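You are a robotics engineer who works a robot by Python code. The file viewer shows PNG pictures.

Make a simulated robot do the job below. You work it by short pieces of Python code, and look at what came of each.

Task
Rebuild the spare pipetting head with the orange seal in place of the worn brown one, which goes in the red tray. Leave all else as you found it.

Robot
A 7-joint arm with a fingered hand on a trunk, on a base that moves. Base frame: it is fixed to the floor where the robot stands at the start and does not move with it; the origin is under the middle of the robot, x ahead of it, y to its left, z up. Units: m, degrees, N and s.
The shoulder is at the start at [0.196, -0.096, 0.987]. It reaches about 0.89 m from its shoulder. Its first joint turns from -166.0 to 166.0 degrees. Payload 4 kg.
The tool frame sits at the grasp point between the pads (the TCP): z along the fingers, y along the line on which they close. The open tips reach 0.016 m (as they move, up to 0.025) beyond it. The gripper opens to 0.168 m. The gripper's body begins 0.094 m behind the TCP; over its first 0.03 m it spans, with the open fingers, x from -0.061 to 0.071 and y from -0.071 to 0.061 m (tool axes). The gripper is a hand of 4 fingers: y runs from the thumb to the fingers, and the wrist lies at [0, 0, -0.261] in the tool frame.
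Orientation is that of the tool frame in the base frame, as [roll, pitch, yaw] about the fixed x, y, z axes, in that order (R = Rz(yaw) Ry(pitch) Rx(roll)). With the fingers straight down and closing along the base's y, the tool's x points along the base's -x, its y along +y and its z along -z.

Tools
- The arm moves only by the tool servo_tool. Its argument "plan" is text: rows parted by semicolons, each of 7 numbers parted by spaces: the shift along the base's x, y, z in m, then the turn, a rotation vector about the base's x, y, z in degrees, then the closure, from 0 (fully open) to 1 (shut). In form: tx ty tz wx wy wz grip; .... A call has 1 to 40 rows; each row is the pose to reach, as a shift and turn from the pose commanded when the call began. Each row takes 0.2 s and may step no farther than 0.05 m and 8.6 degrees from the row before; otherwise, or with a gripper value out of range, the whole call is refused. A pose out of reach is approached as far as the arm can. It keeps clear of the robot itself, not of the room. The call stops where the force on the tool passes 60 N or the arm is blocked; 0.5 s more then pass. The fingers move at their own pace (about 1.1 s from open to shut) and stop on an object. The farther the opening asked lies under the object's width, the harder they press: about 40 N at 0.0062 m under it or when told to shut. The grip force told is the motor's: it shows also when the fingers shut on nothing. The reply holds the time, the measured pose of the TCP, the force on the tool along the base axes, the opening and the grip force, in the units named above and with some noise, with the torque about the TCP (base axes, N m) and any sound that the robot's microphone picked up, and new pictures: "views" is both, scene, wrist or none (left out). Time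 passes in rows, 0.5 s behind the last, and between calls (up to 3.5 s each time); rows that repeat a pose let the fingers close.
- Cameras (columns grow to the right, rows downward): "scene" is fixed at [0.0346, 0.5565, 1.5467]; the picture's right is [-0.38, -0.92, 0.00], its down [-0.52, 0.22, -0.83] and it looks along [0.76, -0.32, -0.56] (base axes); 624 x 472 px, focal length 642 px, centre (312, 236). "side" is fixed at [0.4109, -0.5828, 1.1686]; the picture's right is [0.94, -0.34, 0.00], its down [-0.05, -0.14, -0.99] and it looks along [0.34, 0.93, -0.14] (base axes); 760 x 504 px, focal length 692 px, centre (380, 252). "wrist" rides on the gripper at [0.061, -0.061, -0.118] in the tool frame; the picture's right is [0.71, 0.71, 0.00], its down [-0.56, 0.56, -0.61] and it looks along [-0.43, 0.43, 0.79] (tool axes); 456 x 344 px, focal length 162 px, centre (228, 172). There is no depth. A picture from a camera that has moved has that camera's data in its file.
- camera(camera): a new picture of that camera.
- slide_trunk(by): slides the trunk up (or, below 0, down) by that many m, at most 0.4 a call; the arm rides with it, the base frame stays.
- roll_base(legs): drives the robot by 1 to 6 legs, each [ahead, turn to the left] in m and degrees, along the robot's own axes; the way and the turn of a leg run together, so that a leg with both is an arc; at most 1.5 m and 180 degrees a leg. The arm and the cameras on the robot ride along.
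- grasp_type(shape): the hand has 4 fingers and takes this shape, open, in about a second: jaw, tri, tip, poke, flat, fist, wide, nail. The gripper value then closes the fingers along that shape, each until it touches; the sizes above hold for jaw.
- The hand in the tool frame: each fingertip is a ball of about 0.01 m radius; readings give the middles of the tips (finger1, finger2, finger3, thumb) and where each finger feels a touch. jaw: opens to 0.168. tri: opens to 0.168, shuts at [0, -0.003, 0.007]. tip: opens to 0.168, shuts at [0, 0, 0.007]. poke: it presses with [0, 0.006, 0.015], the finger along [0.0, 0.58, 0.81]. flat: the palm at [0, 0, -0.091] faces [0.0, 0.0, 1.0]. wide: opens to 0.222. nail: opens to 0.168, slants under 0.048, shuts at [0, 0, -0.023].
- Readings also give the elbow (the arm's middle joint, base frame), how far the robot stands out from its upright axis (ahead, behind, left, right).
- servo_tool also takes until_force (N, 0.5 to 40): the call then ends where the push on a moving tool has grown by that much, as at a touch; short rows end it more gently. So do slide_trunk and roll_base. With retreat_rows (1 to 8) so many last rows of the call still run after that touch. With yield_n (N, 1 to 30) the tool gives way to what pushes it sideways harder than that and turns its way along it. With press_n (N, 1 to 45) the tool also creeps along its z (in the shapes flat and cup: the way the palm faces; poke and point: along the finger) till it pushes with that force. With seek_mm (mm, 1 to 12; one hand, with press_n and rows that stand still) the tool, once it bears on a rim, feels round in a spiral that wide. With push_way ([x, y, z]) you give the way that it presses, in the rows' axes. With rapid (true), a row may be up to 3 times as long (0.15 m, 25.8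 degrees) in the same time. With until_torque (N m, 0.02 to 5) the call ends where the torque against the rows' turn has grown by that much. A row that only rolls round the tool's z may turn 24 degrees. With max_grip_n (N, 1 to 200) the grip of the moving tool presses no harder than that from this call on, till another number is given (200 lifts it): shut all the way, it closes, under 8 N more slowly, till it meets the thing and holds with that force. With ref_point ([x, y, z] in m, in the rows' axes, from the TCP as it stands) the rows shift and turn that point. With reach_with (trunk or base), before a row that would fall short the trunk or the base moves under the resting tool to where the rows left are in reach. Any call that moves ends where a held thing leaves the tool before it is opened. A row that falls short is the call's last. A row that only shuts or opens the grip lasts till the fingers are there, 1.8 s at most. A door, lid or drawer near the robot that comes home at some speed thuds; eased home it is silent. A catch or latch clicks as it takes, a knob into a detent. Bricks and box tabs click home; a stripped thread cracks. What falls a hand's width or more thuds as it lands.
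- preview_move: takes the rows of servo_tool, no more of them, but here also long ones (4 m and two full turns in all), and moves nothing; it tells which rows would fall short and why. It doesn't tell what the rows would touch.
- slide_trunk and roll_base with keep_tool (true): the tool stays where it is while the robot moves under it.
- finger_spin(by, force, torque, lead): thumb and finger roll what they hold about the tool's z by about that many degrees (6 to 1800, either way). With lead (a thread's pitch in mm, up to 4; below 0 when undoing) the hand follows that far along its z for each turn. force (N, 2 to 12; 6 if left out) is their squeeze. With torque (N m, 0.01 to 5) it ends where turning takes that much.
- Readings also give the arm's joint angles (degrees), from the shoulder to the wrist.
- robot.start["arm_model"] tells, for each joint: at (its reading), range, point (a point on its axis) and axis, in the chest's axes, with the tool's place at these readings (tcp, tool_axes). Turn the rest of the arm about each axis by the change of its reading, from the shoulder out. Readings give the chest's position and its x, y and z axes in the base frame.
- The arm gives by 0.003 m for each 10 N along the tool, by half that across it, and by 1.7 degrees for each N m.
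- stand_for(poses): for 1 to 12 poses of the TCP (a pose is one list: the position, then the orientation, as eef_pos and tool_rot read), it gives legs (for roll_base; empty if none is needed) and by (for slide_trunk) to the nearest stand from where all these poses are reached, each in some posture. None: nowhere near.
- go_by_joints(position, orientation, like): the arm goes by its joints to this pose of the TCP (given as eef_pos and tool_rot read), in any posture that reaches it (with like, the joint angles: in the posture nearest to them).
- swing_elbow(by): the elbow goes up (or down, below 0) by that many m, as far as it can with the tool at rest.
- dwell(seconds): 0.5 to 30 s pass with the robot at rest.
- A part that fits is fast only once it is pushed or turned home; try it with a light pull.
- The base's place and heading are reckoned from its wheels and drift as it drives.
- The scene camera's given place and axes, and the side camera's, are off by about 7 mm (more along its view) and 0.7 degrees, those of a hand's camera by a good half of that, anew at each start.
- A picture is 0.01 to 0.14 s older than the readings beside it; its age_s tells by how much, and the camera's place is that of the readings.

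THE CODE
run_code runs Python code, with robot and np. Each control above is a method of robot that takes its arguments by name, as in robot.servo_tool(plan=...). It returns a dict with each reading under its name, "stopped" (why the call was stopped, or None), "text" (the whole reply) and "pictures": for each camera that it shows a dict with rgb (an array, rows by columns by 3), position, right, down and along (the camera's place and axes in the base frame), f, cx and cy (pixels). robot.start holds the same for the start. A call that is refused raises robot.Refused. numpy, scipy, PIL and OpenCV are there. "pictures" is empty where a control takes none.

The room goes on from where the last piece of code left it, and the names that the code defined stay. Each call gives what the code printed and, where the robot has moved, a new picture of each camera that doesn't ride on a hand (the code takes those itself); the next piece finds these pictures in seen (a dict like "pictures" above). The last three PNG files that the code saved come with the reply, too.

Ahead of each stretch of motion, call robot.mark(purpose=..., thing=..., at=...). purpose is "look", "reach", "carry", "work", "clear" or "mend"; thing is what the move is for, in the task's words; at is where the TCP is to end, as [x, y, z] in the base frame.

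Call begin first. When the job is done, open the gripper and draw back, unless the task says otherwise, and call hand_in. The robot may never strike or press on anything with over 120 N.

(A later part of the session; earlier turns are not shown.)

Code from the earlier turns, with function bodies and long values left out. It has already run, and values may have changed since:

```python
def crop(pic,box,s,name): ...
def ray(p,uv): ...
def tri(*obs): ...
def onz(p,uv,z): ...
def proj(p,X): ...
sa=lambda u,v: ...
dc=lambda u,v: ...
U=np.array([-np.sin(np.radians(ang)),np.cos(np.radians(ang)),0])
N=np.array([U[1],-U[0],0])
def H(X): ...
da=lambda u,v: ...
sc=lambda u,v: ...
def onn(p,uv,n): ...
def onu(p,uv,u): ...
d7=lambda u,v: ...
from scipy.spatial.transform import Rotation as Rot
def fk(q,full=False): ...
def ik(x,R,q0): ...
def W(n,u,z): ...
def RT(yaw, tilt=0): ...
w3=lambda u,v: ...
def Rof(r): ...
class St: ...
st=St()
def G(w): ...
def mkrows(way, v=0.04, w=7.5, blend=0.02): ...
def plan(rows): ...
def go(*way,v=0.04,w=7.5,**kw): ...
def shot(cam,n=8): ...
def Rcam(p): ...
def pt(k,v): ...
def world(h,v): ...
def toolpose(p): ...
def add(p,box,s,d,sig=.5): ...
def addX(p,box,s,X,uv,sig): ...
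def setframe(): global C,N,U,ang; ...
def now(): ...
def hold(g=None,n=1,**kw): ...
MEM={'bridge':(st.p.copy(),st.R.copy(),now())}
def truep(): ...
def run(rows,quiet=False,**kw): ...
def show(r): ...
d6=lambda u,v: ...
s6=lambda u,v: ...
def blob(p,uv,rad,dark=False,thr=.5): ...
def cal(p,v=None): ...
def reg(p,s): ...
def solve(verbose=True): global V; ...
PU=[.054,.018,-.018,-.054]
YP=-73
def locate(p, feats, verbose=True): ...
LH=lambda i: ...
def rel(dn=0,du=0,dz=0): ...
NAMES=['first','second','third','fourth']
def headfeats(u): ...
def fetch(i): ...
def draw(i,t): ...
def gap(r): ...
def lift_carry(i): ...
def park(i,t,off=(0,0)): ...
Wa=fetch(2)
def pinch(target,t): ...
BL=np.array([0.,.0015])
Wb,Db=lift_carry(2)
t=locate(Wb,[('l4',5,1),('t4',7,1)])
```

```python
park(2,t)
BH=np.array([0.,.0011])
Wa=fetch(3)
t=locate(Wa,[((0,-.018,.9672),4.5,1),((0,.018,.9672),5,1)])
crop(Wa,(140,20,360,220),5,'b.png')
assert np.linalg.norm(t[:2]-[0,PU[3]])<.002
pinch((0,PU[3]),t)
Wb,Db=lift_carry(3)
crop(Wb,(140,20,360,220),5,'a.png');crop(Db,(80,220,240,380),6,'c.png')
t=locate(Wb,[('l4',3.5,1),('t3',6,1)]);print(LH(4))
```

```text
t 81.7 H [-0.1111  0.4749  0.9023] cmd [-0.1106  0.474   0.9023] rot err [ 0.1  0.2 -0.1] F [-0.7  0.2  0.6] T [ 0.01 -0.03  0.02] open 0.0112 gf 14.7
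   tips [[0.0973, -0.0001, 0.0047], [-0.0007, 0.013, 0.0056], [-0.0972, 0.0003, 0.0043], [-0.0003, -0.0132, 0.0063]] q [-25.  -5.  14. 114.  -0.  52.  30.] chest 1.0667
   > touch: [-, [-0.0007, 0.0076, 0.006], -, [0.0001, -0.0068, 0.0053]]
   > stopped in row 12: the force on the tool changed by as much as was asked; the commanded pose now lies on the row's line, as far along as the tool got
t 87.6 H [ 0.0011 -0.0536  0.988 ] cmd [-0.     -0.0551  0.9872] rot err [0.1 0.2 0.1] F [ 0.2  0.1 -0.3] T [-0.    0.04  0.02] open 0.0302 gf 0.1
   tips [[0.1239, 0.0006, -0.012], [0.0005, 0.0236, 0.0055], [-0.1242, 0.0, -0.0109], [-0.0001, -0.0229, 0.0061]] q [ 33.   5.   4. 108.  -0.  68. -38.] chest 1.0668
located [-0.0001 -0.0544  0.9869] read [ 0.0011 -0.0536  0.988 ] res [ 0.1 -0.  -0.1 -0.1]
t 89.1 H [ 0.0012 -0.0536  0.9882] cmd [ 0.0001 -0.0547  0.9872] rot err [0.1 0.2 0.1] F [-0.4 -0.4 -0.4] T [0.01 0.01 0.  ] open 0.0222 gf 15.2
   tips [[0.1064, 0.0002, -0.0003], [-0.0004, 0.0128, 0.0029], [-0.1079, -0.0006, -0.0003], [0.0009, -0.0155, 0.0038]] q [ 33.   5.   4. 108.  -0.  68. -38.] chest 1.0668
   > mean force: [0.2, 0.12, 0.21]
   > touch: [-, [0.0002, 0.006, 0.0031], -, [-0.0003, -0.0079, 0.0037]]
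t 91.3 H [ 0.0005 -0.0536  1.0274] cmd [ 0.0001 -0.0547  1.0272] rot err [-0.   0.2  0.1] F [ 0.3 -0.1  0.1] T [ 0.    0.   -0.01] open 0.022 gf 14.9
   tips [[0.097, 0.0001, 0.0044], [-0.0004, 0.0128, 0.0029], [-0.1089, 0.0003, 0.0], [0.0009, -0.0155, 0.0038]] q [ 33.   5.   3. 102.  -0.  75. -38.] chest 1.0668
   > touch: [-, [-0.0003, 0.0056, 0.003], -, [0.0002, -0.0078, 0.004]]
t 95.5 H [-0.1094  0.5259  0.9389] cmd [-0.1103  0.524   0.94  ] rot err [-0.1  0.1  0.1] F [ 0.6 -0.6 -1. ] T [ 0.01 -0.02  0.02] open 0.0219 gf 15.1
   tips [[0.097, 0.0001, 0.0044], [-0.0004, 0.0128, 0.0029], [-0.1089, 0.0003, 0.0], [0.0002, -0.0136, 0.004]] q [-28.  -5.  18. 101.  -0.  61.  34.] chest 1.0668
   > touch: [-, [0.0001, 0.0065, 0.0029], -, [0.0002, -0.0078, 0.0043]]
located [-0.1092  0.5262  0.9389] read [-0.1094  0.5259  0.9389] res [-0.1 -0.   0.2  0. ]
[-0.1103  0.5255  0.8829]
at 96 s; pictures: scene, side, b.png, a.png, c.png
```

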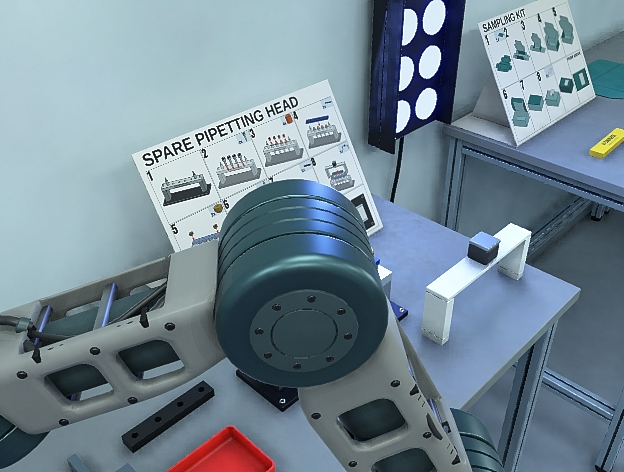

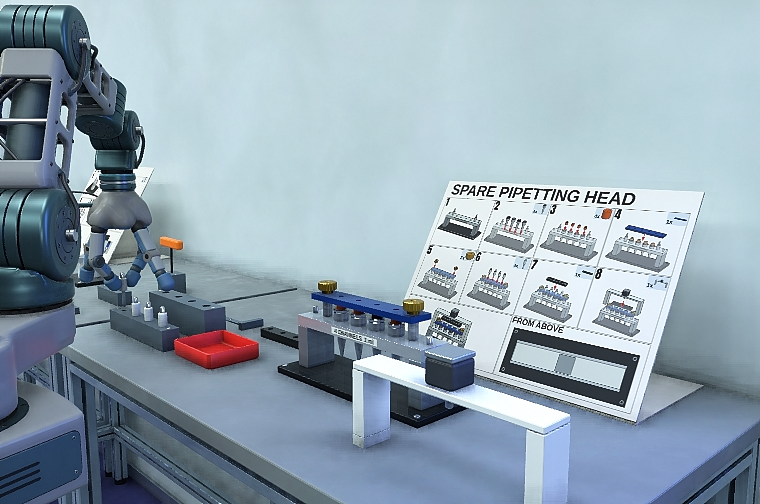

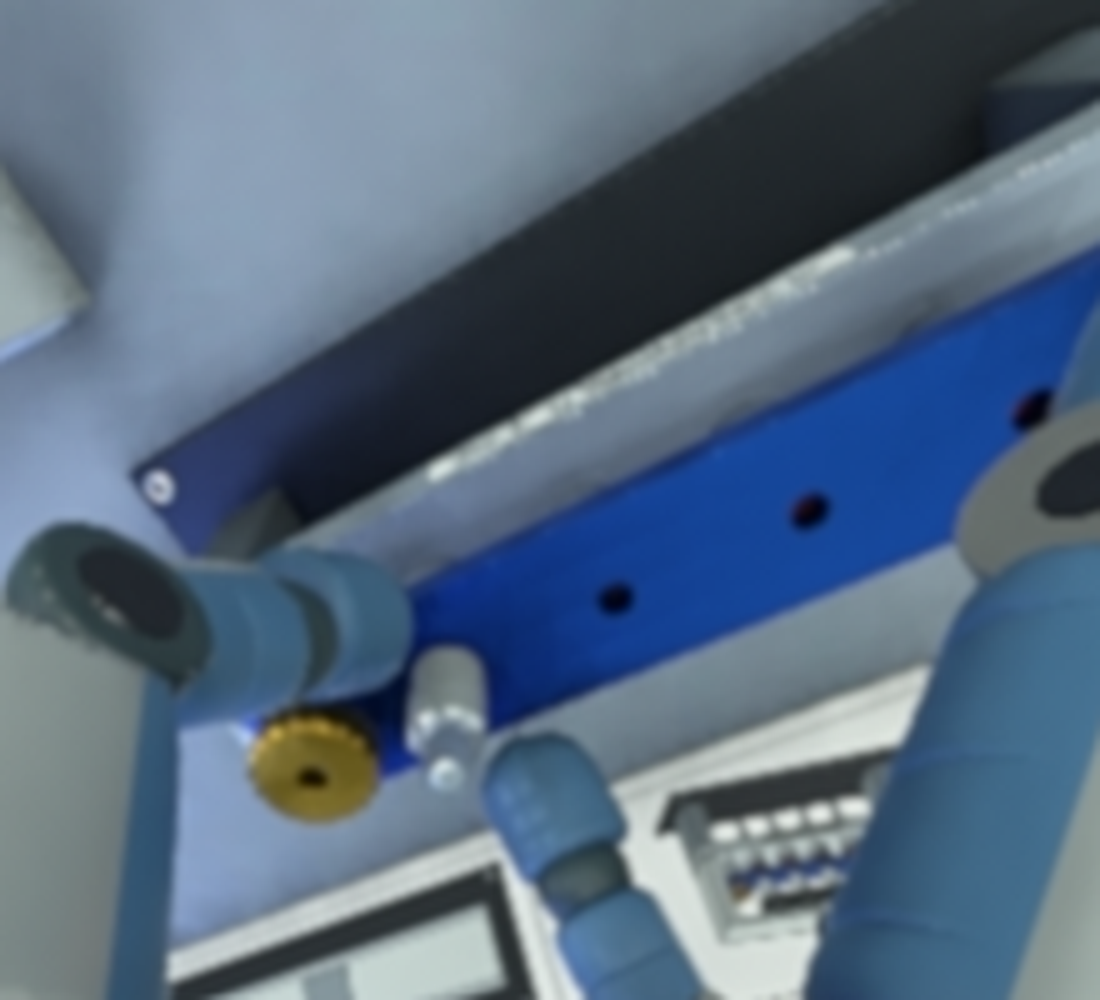

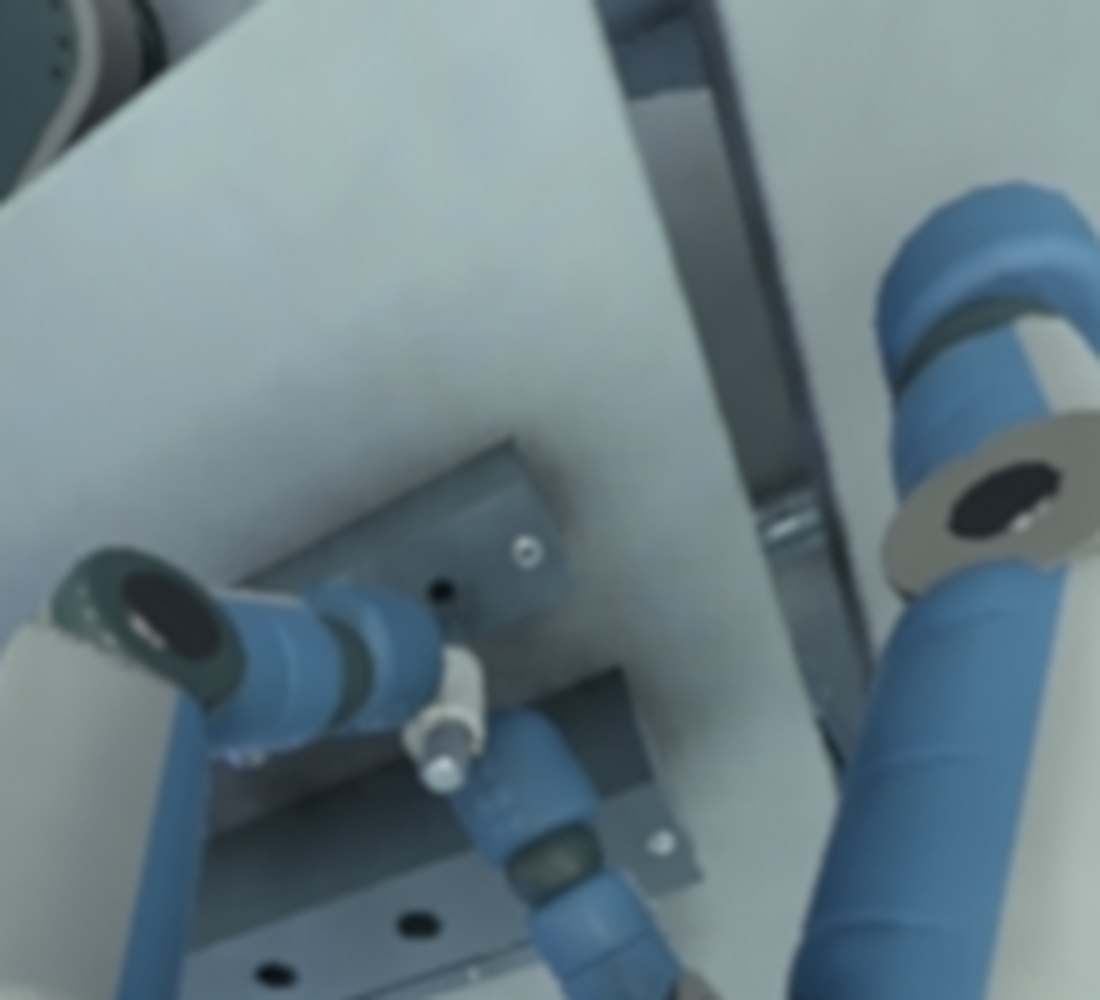

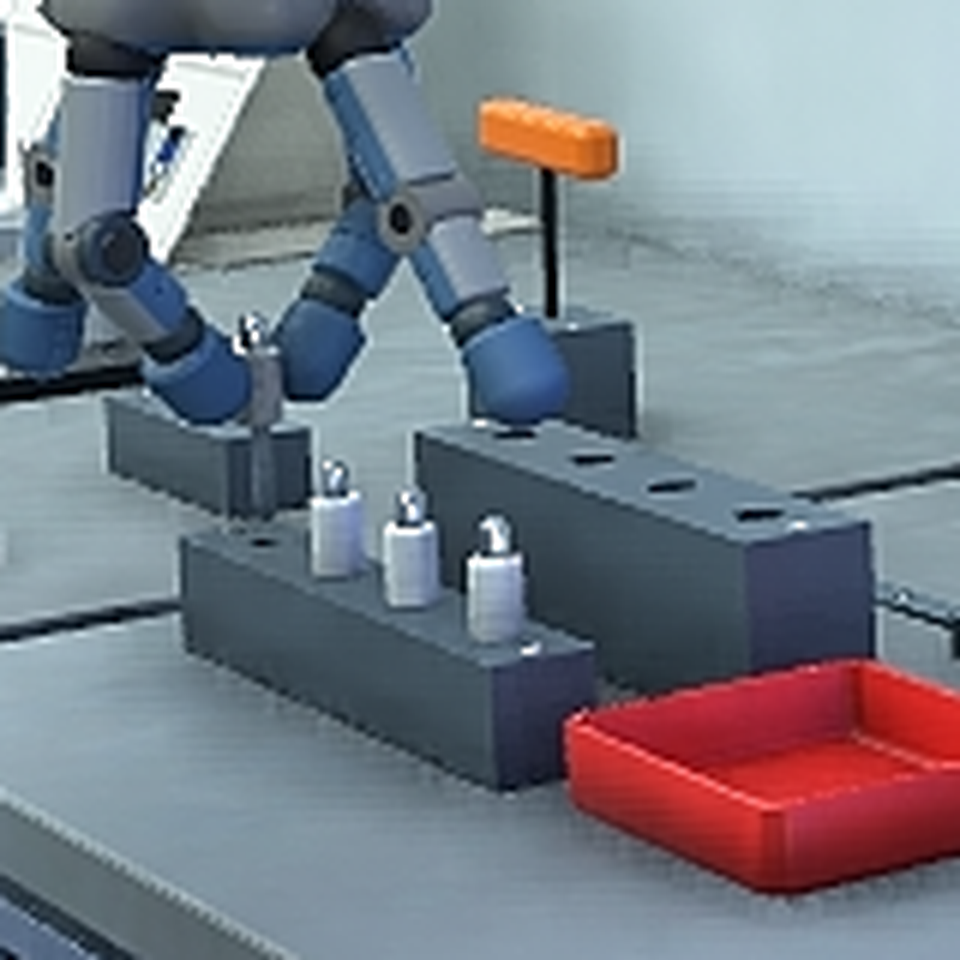

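```python
park(3,t,(-.0004,0))
robot.mark(purpose='clear',thing='fourth plunger',at=rel(dz=.05).tolist())
hold(G(.028),2,quiet=True)
robot.mark(purpose='reach',thing='left thumb nut',at=W(0,.084,.9855).tolist())
a=np.array([0,.084])-BH;h=H(st.p)
r=go((rel(dz=.045),None,None,.025),(W(h[0]+.02,h[1]-.07,1.0),None,G(.04)),(W(a[0]-.01,a[1]+.05,1.03),None,None),(W(*a,1.015),None,None,.025),(W(*a,.9855),None,None,.015))
Wa=shot('wrist');Da=shot('side')
t=locate(Wa,[('nutL',4.5,1),('screwFL',6,0),((0,.054,.9672),4,1)])
crop(Wa,(140,20,360,220),5,'a.png');crop(Da,(280,230,440,350),7,'c.png')
```

```text
t 98.6 H [-0.1098  0.5253  0.903 ] cmd [-0.111   0.5233  0.903 ] rot err [-0.   0.3  0. ] F [-0.1  0.6  1.2] T [-0.01 -0.01 -0.01] open 0.022 gf 15.4
   tips [[0.097, 0.0001, 0.0044], [-0.0004, 0.0128, 0.0029], [-0.1089, 0.0003, 0.0], [0.0002, -0.0136, 0.004]] q [-28.  -6.  21. 105.  -0.  55.  34.] chest 1.0667
   > touch: [-, [-0.0005, 0.0062, 0.0035], -, [-0.0006, -0.0081, 0.0039]]
   > stopped in row 12: the force on the tool changed by as much as was asked; the commanded pose now lies on the row's line, as far along as the tool got
t 103.5 H [0.0011 0.0836 0.9841] cmd [-0.      0.0829  0.9855] rot err [-0.1  0.2  0. ] F [-0.2 -0.   0.9] T [-0.03  0.03 -0.02] open 0.0388 gf 0.1
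   tips [[0.1241, -0.0002, -0.0136], [0.0005, 0.0294, 0.0072], [-0.124, -0.0005, -0.0136], [0.0001, -0.0285, 0.0068]] q [ 18.   4.  -1. 115.  -0.  66. -22.] chest 1.0668
located [0.0007 0.0834 0.9855] read [0.0011 0.0836 0.9841] res [ 0.1  0.4  0.5  0.1 -0.5 -0.5]
at 104 s; pictures: scene, side, a.png, c.png
```

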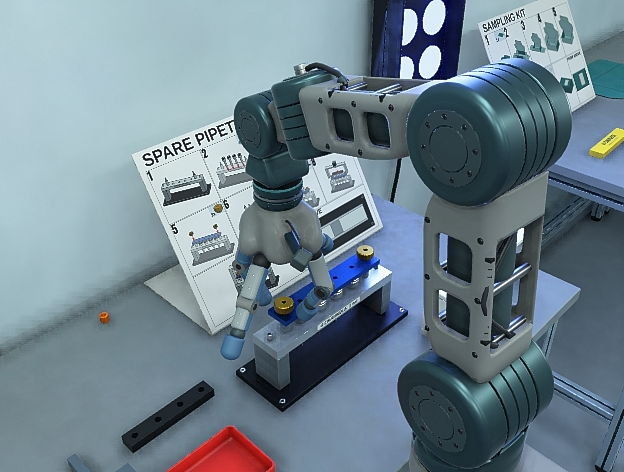

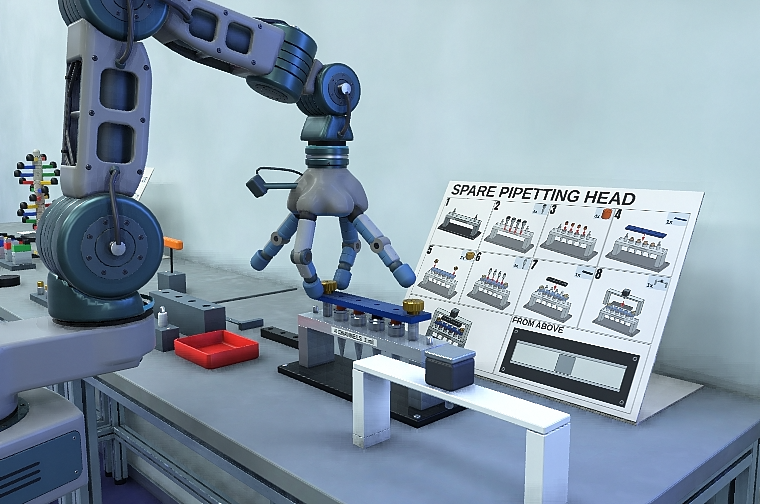

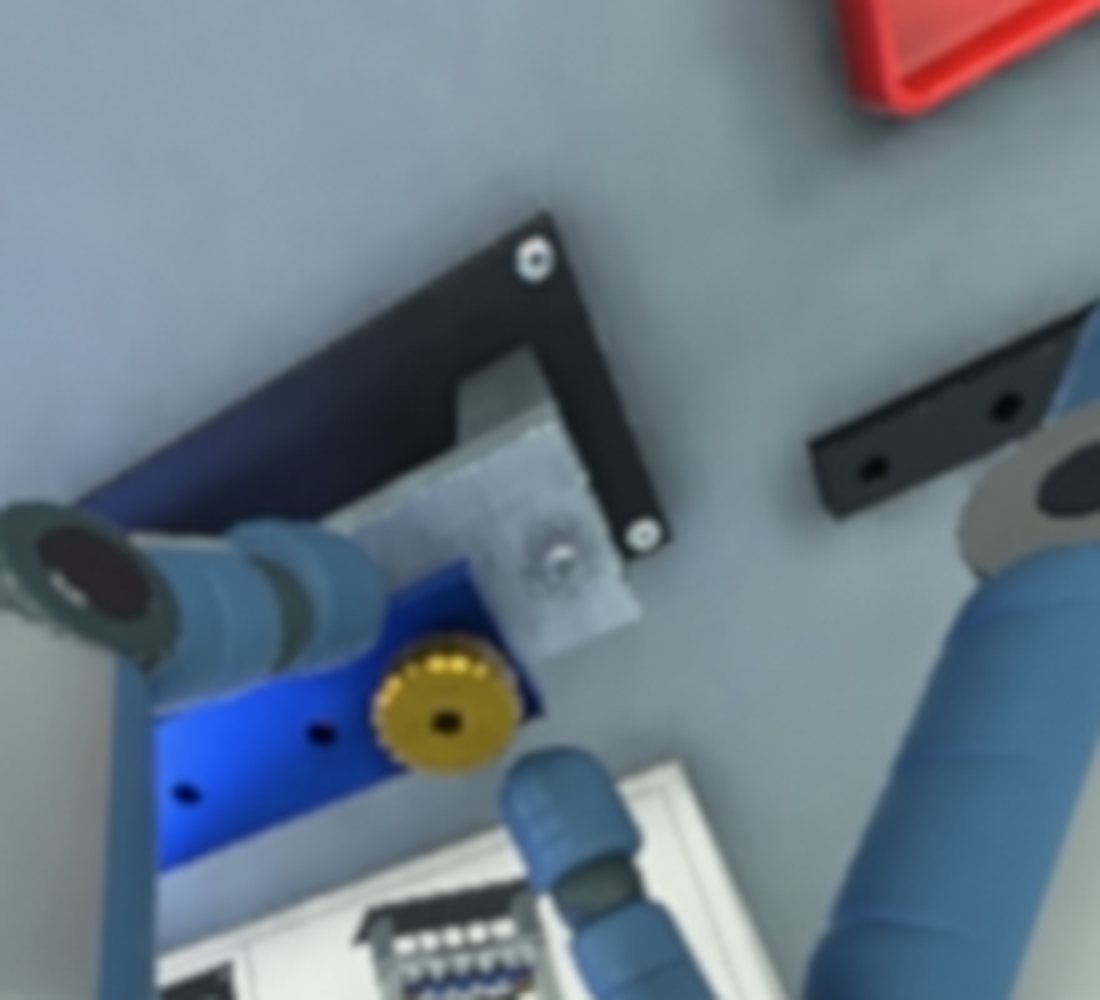

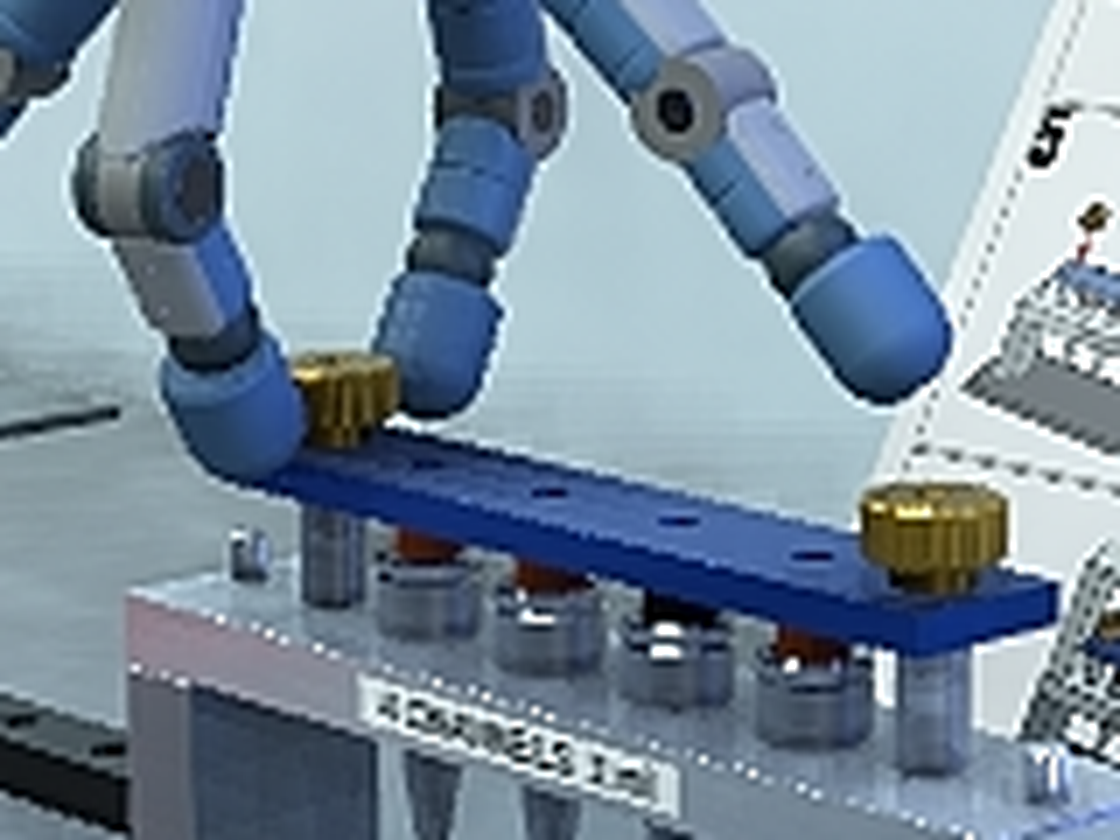

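```python
robot.mark(purpose='work',thing='left thumb nut',at=W(0,.084,.99).tolist())
r=run([(rel(-.0006,.0006,0),st.R,G(.030))],quiet=True)
Dn0=shot('side')
r=robot.finger_spin(by=-720,force=8,lead=-1.0);print(r['text'])
Wa=shot('wrist');Da=shot('side')
crop(Wa,(170,90,290,210),8,'a.png');crop(Da,(290,250,380,320),12,'c.png');crop(Dn0,(290,250,380,320),12,'b.png')
print(now())
```

```text
clock: 166.2
eef_pos: [0.6629, 0.3516, 0.9869]
tool_rot: [-179.3, -0.4, 131.2]
contact_force: [0.5, -0.7, 0.9]
mean force: [-0.24, -0.23, -0.06]
ft_torque: [-0.01, 0.0, 0.0]
opening: 0.0407
grasp_force: 0.1
shape: tip
fingertips: [[0.1243, 0.0, -0.0131], [-0.0001, 0.0302, 0.0071], [-0.125, -0.0002, -0.0114], [0.0001, -0.0299, 0.0071]]
joint angles: [18.9, 2.7, -1.3, 114.9, -0.4, 67.2, -22.0]
elbow: [0.4043, 0.2631, 1.3296]
trunk travel left (down, up): [-0.551, 0.039]
robot x, y, heading: [0.1754, 0.1495, 40.5]
stands out: [0.577, 0.263, 0.267, 0.302]
chest position: [0.1752, 0.1519, 1.0668]
chest axes: [[0.7597, 0.6503, 0.0], [-0.6503, 0.7597, 0.0], [0.0, 0.0, 1.0]]
fingers rolled: -720.0
strokes: 6
(array([-0.0016,  0.0846,  0.9879]), array([-0.13,  0.65,  0.76]))
at 166 s; pictures: scene, side, a.png, c.png, b.png
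```

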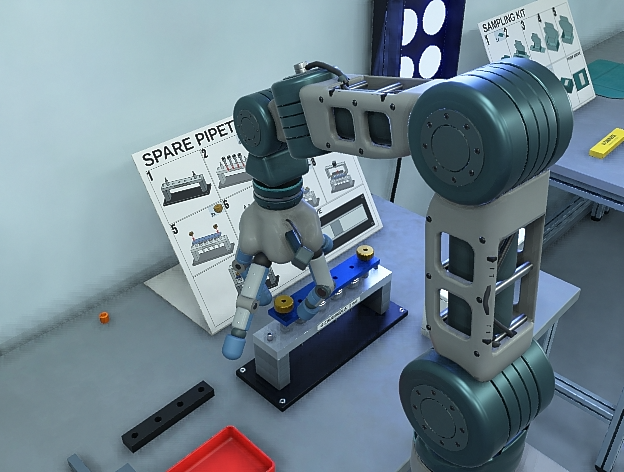

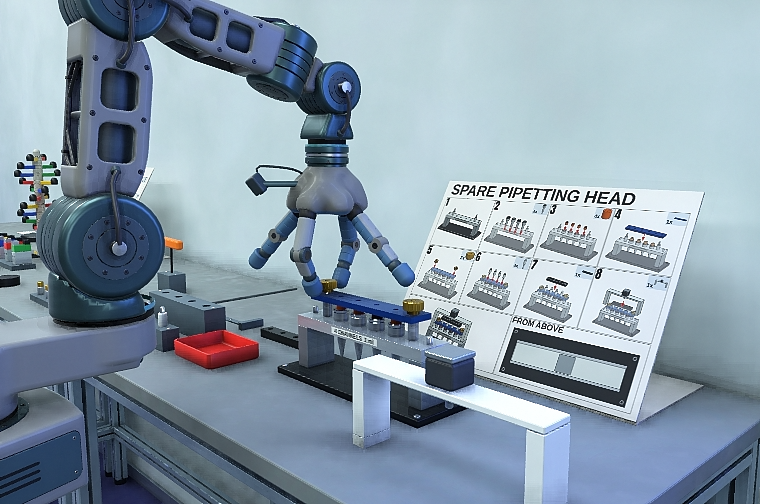

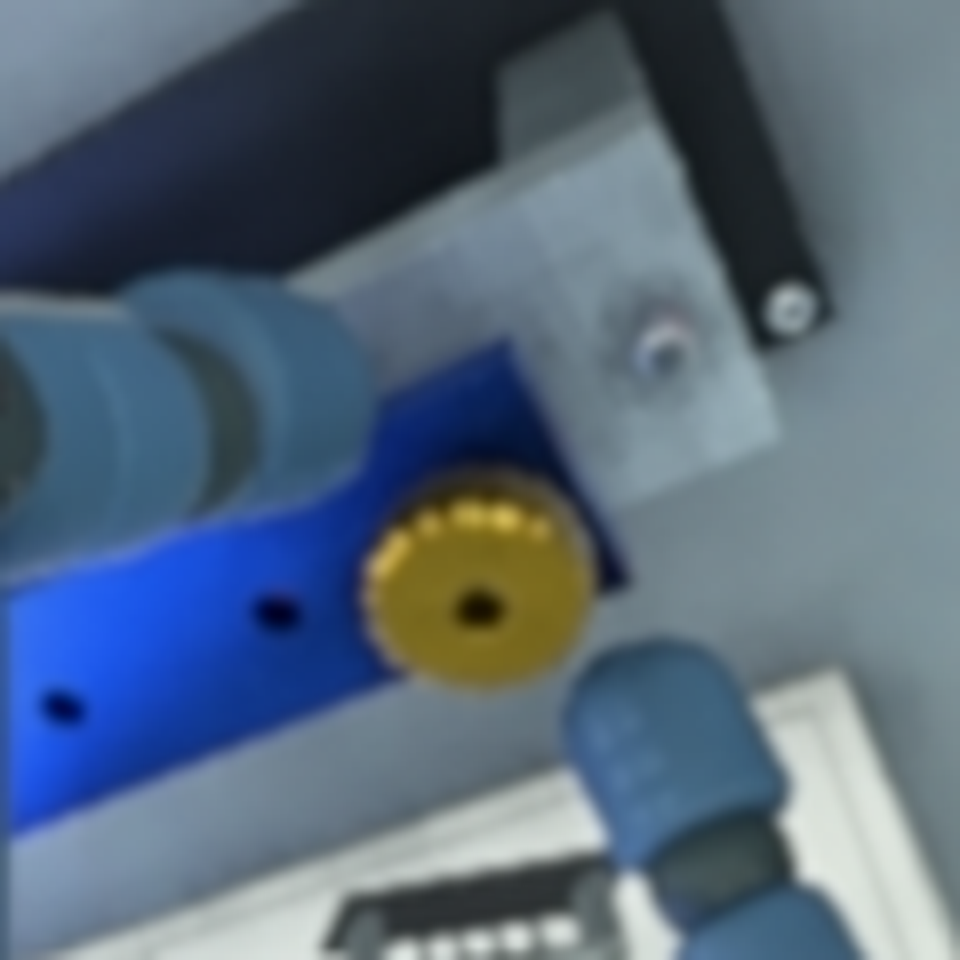

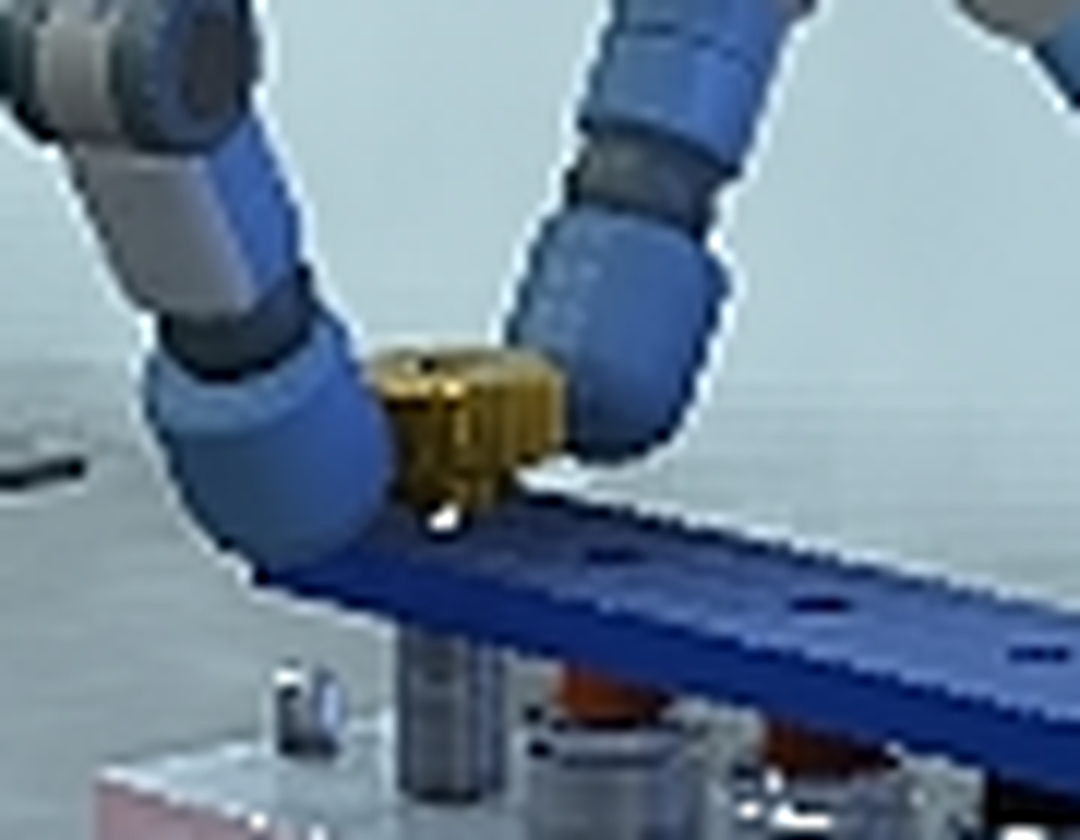

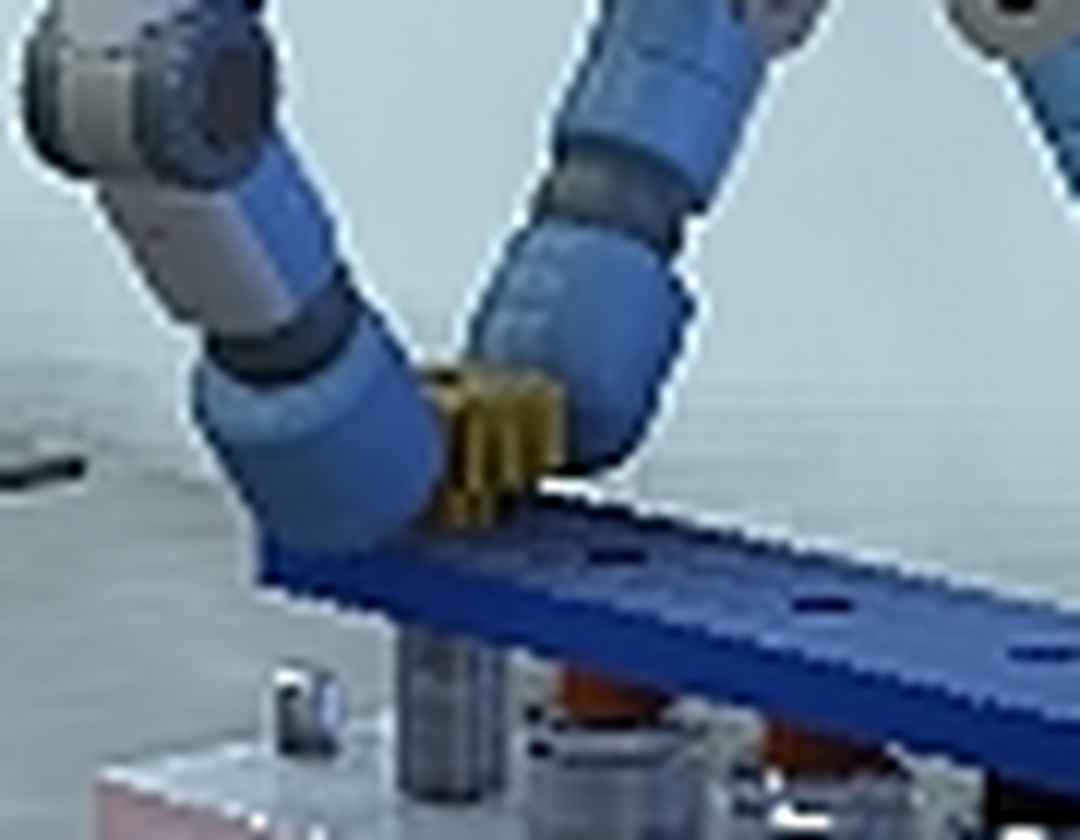

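```python
r=robot.finger_spin(by=-1800,force=8,lead=-1.0);print(r['text'])
Wa=shot('wrist');Da=shot('side')
crop(Wa,(170,90,290,210),8,'a.png');crop(Da,(290,250,380,320),12,'c.png')
print(now())
```

```text
clock: 227.6
eef_pos: [0.6626, 0.3516, 0.9939]
tool_rot: [179.1, -0.4, -88.2]
contact_force: [0.3, 0.7, -0.7]
ft_torque: [-0.02, -0.02, 0.04]
opening: 0.0234
grasp_force: 8.1
shape: tip
fingertips: [[0.0978, -0.0005, 0.005], [-0.0004, 0.0193, 0.0058], [-0.0986, 0.0002, 0.0054], [-0.0003, -0.0197, 0.0059]]
touch: [-, [0.001, 0.0123, 0.0057], -, [-0.001, -0.0135, 0.0061]]
joint angles: [39.7, -28.7, 1.5, 110.5, -0.4, 69.0, -151.8]
elbow: [0.4266, 0.2156, 1.3254]
trunk travel left (down, up): [-0.551, 0.039]
robot x, y, heading: [0.1754, 0.1495, 40.5]
stands out: [0.576, 0.263, 0.267, 0.281]
chest position: [0.1752, 0.1519, 1.0668]
chest axes: [[0.7597, 0.6503, -0.0001], [-0.6503, 0.7597, 0.0], [0.0001, 0.0, 1.0]]
fingers rolled: -860.0
strokes: 6
stopped: it has come off its thread and is still held
(array([0.0003, 0.0827, 0.9941]), array([  0.96,   0.78, 141.23]))
at 228 s; pictures: scene, side, a.png, c.png
```

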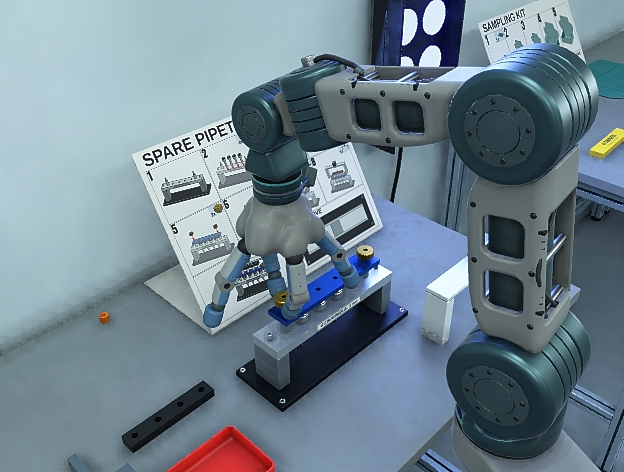

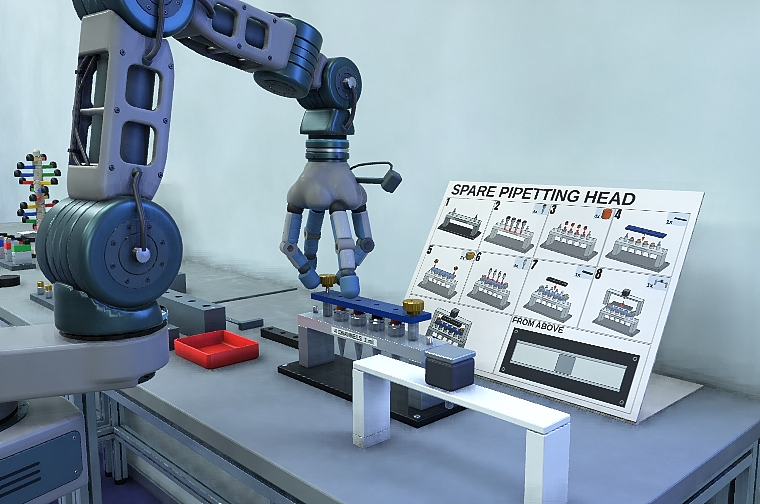

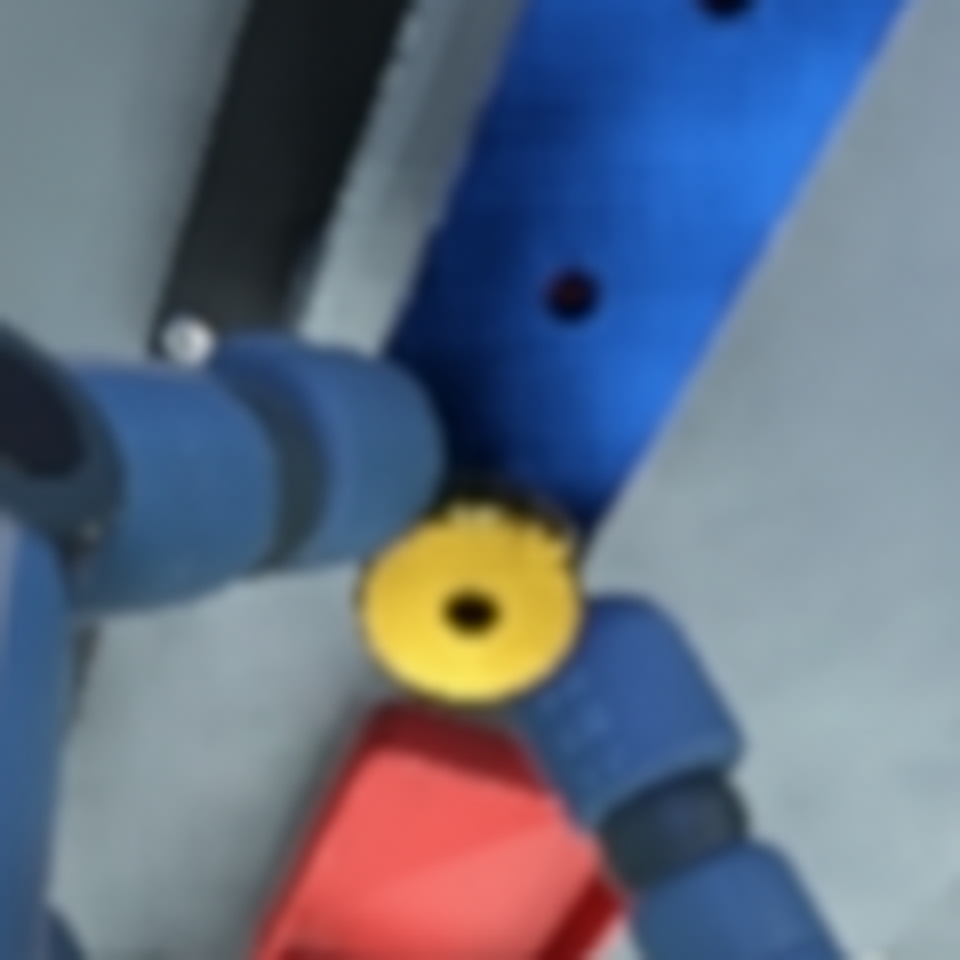

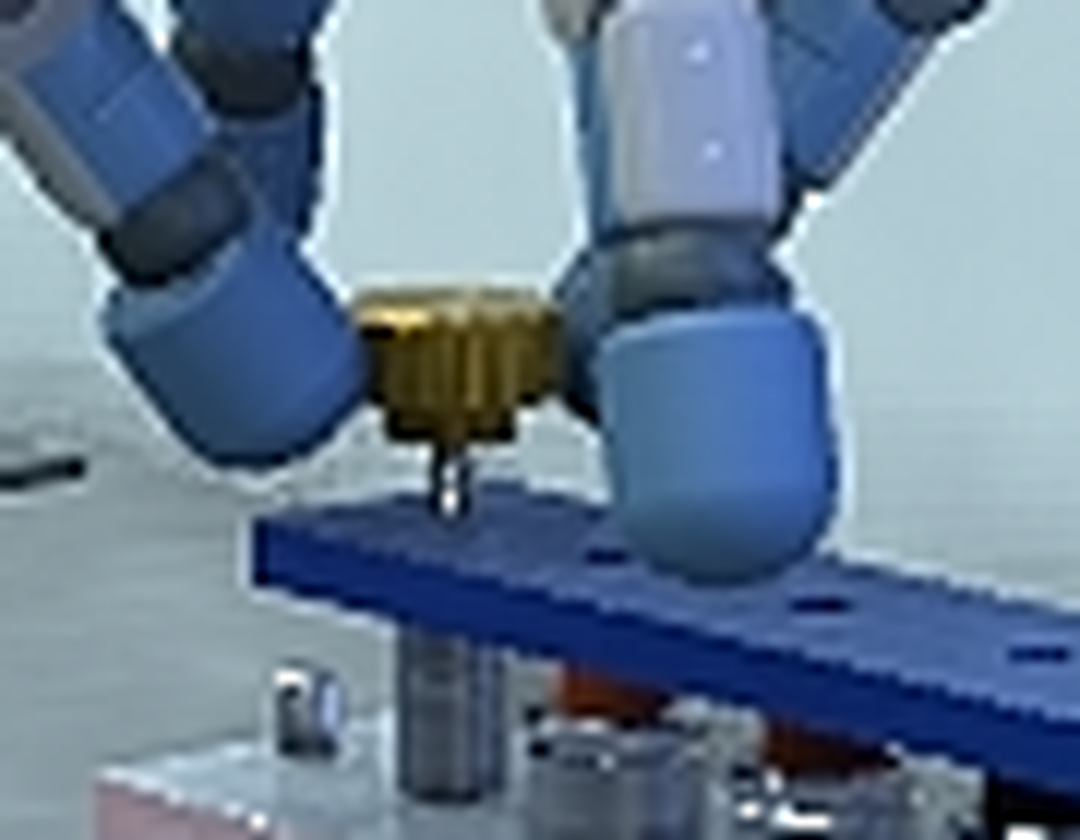

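```python
def resync(r,g=None):
    x,R=truep()
    st.p=(x+np.array(r['eef_pos']))/2-N*.0005-U*.0008
    st.R=Rot.from_rotvec(-np.radians(.15)*np.array([0,1,0])).as_matrix()@Rot.from_matrix([R,Rof(r)]).mean().as_matrix()
    if g is not None: st.g=g
resync(r,1.0)
NP={'L':(.14,.27),'R':(.14,.335)}
def stand_nut(k):
    n,u=NP[k]
    robot.mark(purpose='carry',thing=('left' if k=='L' else 'right')+' thumb nut',at=W(n,u,.867).tolist())
    h=H(st.p)
    rows=mkrows([(rel(dz=.012),None,None,.005),(rel(dz=.03),None,None,.02),(W(.06,.2,1.02),RT(-30),None),(W(n,u,.95),RT(-90),None),(W(n,u,.878),None,None,.025)],w=8.2)
    r=run(rows,max_grip_n=10)
    return r
r=stand_nut('L')
Wa=shot('wrist');Sa=shot('scene')
crop(Wa,(0,0,456,344),3,'a.png');crop(Sa,(0,250,220,440),5,'b.png')
```

```text
t 233.5 H [0.1416 0.2724 0.8779] cmd [0.14  0.27  0.878] rot err [ 0.2 -0.2  0. ] F [-0.2 -0.1 -0.1] T [0.02 0.02 0.01] open 0.023 gf 10.1
   tips [[0.0978, -0.0005, 0.005], [-0.0004, 0.0193, 0.0058], [-0.0986, 0.0002, 0.0054], [-0.0003, -0.0197, 0.0059]] q [ 1.  2. 40. 79. -0. 61. 14.] chest 1.0668
   > touch: [-, [0.0, 0.0119, 0.0059], -, [-0.0005, -0.0126, 0.0065]]
at 233 s; pictures: scene, side, a.png, b.png
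```

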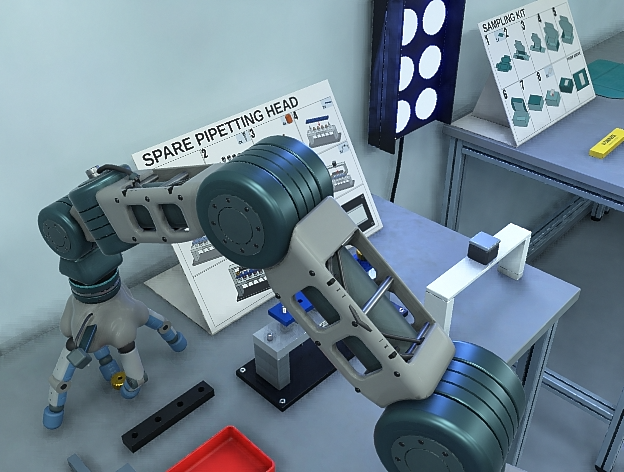

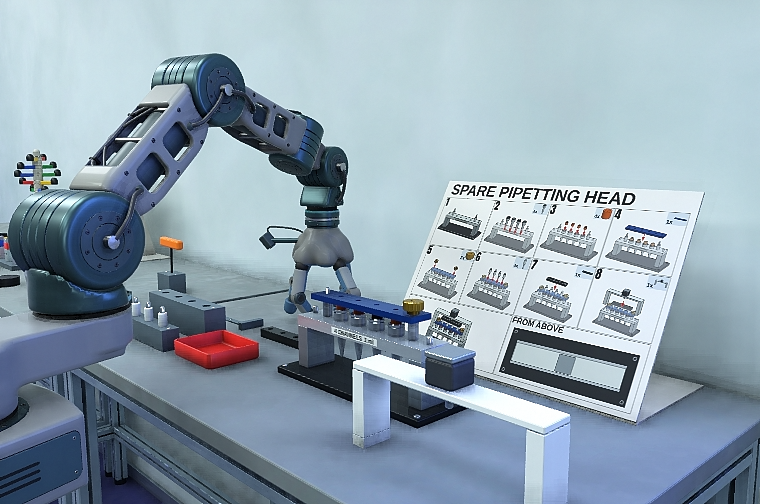

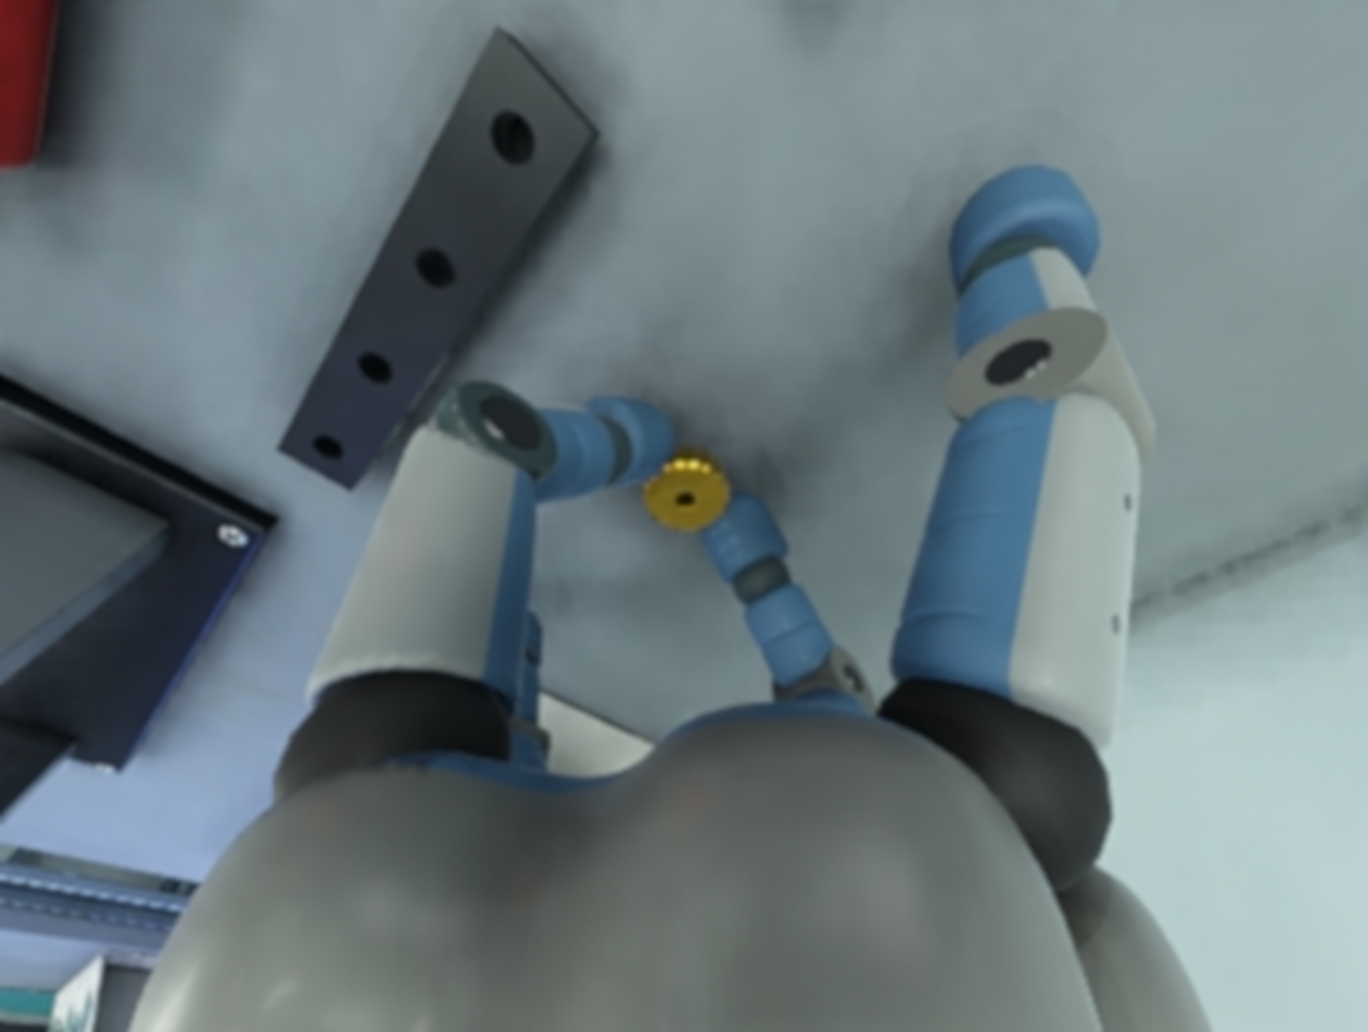

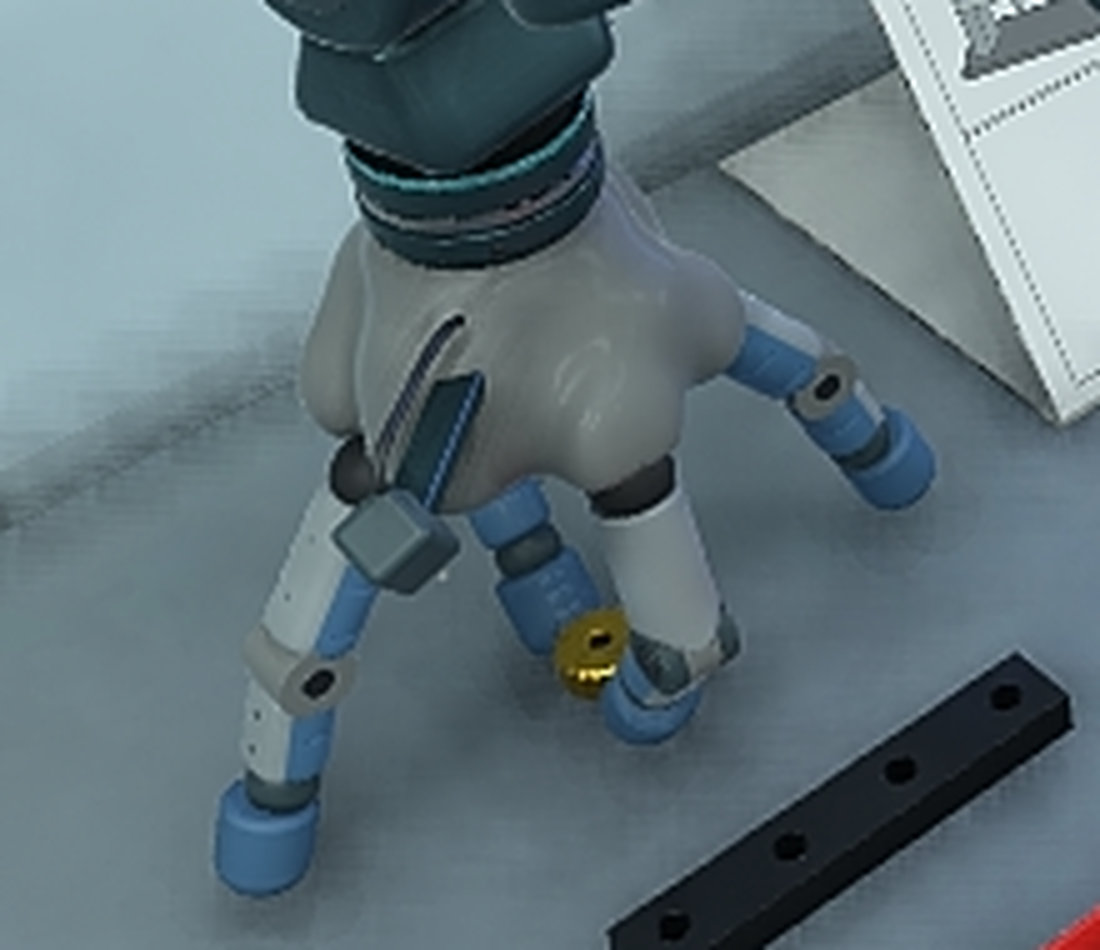

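```python
r=go((rel(dz=-.016),None,None,.003),until_force=2.5)
MEM['nutL_park']=(st.p.copy(),st.R.copy(),now())
assert H(truep()[0])[2]<.871
robot.mark(purpose='clear',thing='left thumb nut',at=rel(dz=.04).tolist())
hold(G(.04),2,quiet=True)
Wn=shot('wrist')
robot.mark(purpose='reach',thing='right thumb nut',at=W(0,-.084,.9855).tolist())
a=np.array([0,-.084])-np.array([.0008,.0012])
r=go((rel(dz=.04),None,None,.025),(W(.08,.24,1.02),None,None),(W(a[0],a[1]+.05,1.03),RT(YP),None),(W(*a,1.015),None,None,.025),(W(*a,.9855),None,None,.015))
Wa=shot('wrist');Da=shot('side');Sa=shot('scene')
t=locate(Wa,[('nutR',4.5,1),((0,-.018,.9672),4.5,1),((0,-.054,.9672),4,1)])
crop(Wa,(140,20,360,220),5,'a.png');crop(Da,(280,230,440,350),7,'c.png');crop(Sa,(0,280,220,460),5,'b.png')
```

```text
t 235.2 H [0.1415 0.2723 0.868 ] cmd [0.14  0.27  0.868] rot err [ 0.2 -0.3  0. ] F [-1.1 -1.   1.2] T [-0.01 -0.03  0.02] open 0.0227 gf 10.1
   tips [[0.0978, -0.0005, 0.005], [-0.0004, 0.0193, 0.0058], [-0.0986, 0.0002, 0.0054], [-0.0003, -0.0197, 0.0059]] q [ 1.  2. 41. 80. -0. 59. 14.] chest 1.0667
   > touch: [-, [-0.0001, 0.0137, 0.0082], -, [0.0002, -0.0134, 0.0063]]
   > stopped in row 6: the force on the tool changed by as much as was asked; the commanded pose now lies on the row's line, as far along as the tool got
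t 240.8 H [ 0.0007 -0.0836  0.9838] cmd [-0.0008 -0.0852  0.9855] rot err [ 0.2 -0.3  0.2] F [0.8 0.1 0.6] T [ 0.01 -0.    0.02] open 0.0398 gf 0.0
   tips [[0.1243, 0.0005, -0.0125], [0.0002, 0.0302, 0.0062], [-0.1237, 0.0002, -0.0129], [-0.0007, -0.0288, 0.0075]] q [ 34.   8.   6. 106.  -0.  67. -42.] chest 1.0668
located [-0.0009 -0.084   0.9843] read [ 0.0007 -0.0836  0.9838] res [ 0.1  0.5 -0.  -0.1 -0.1 -0.5]
at 241 s; pictures: scene, side, a.png, c.png, b.png
```

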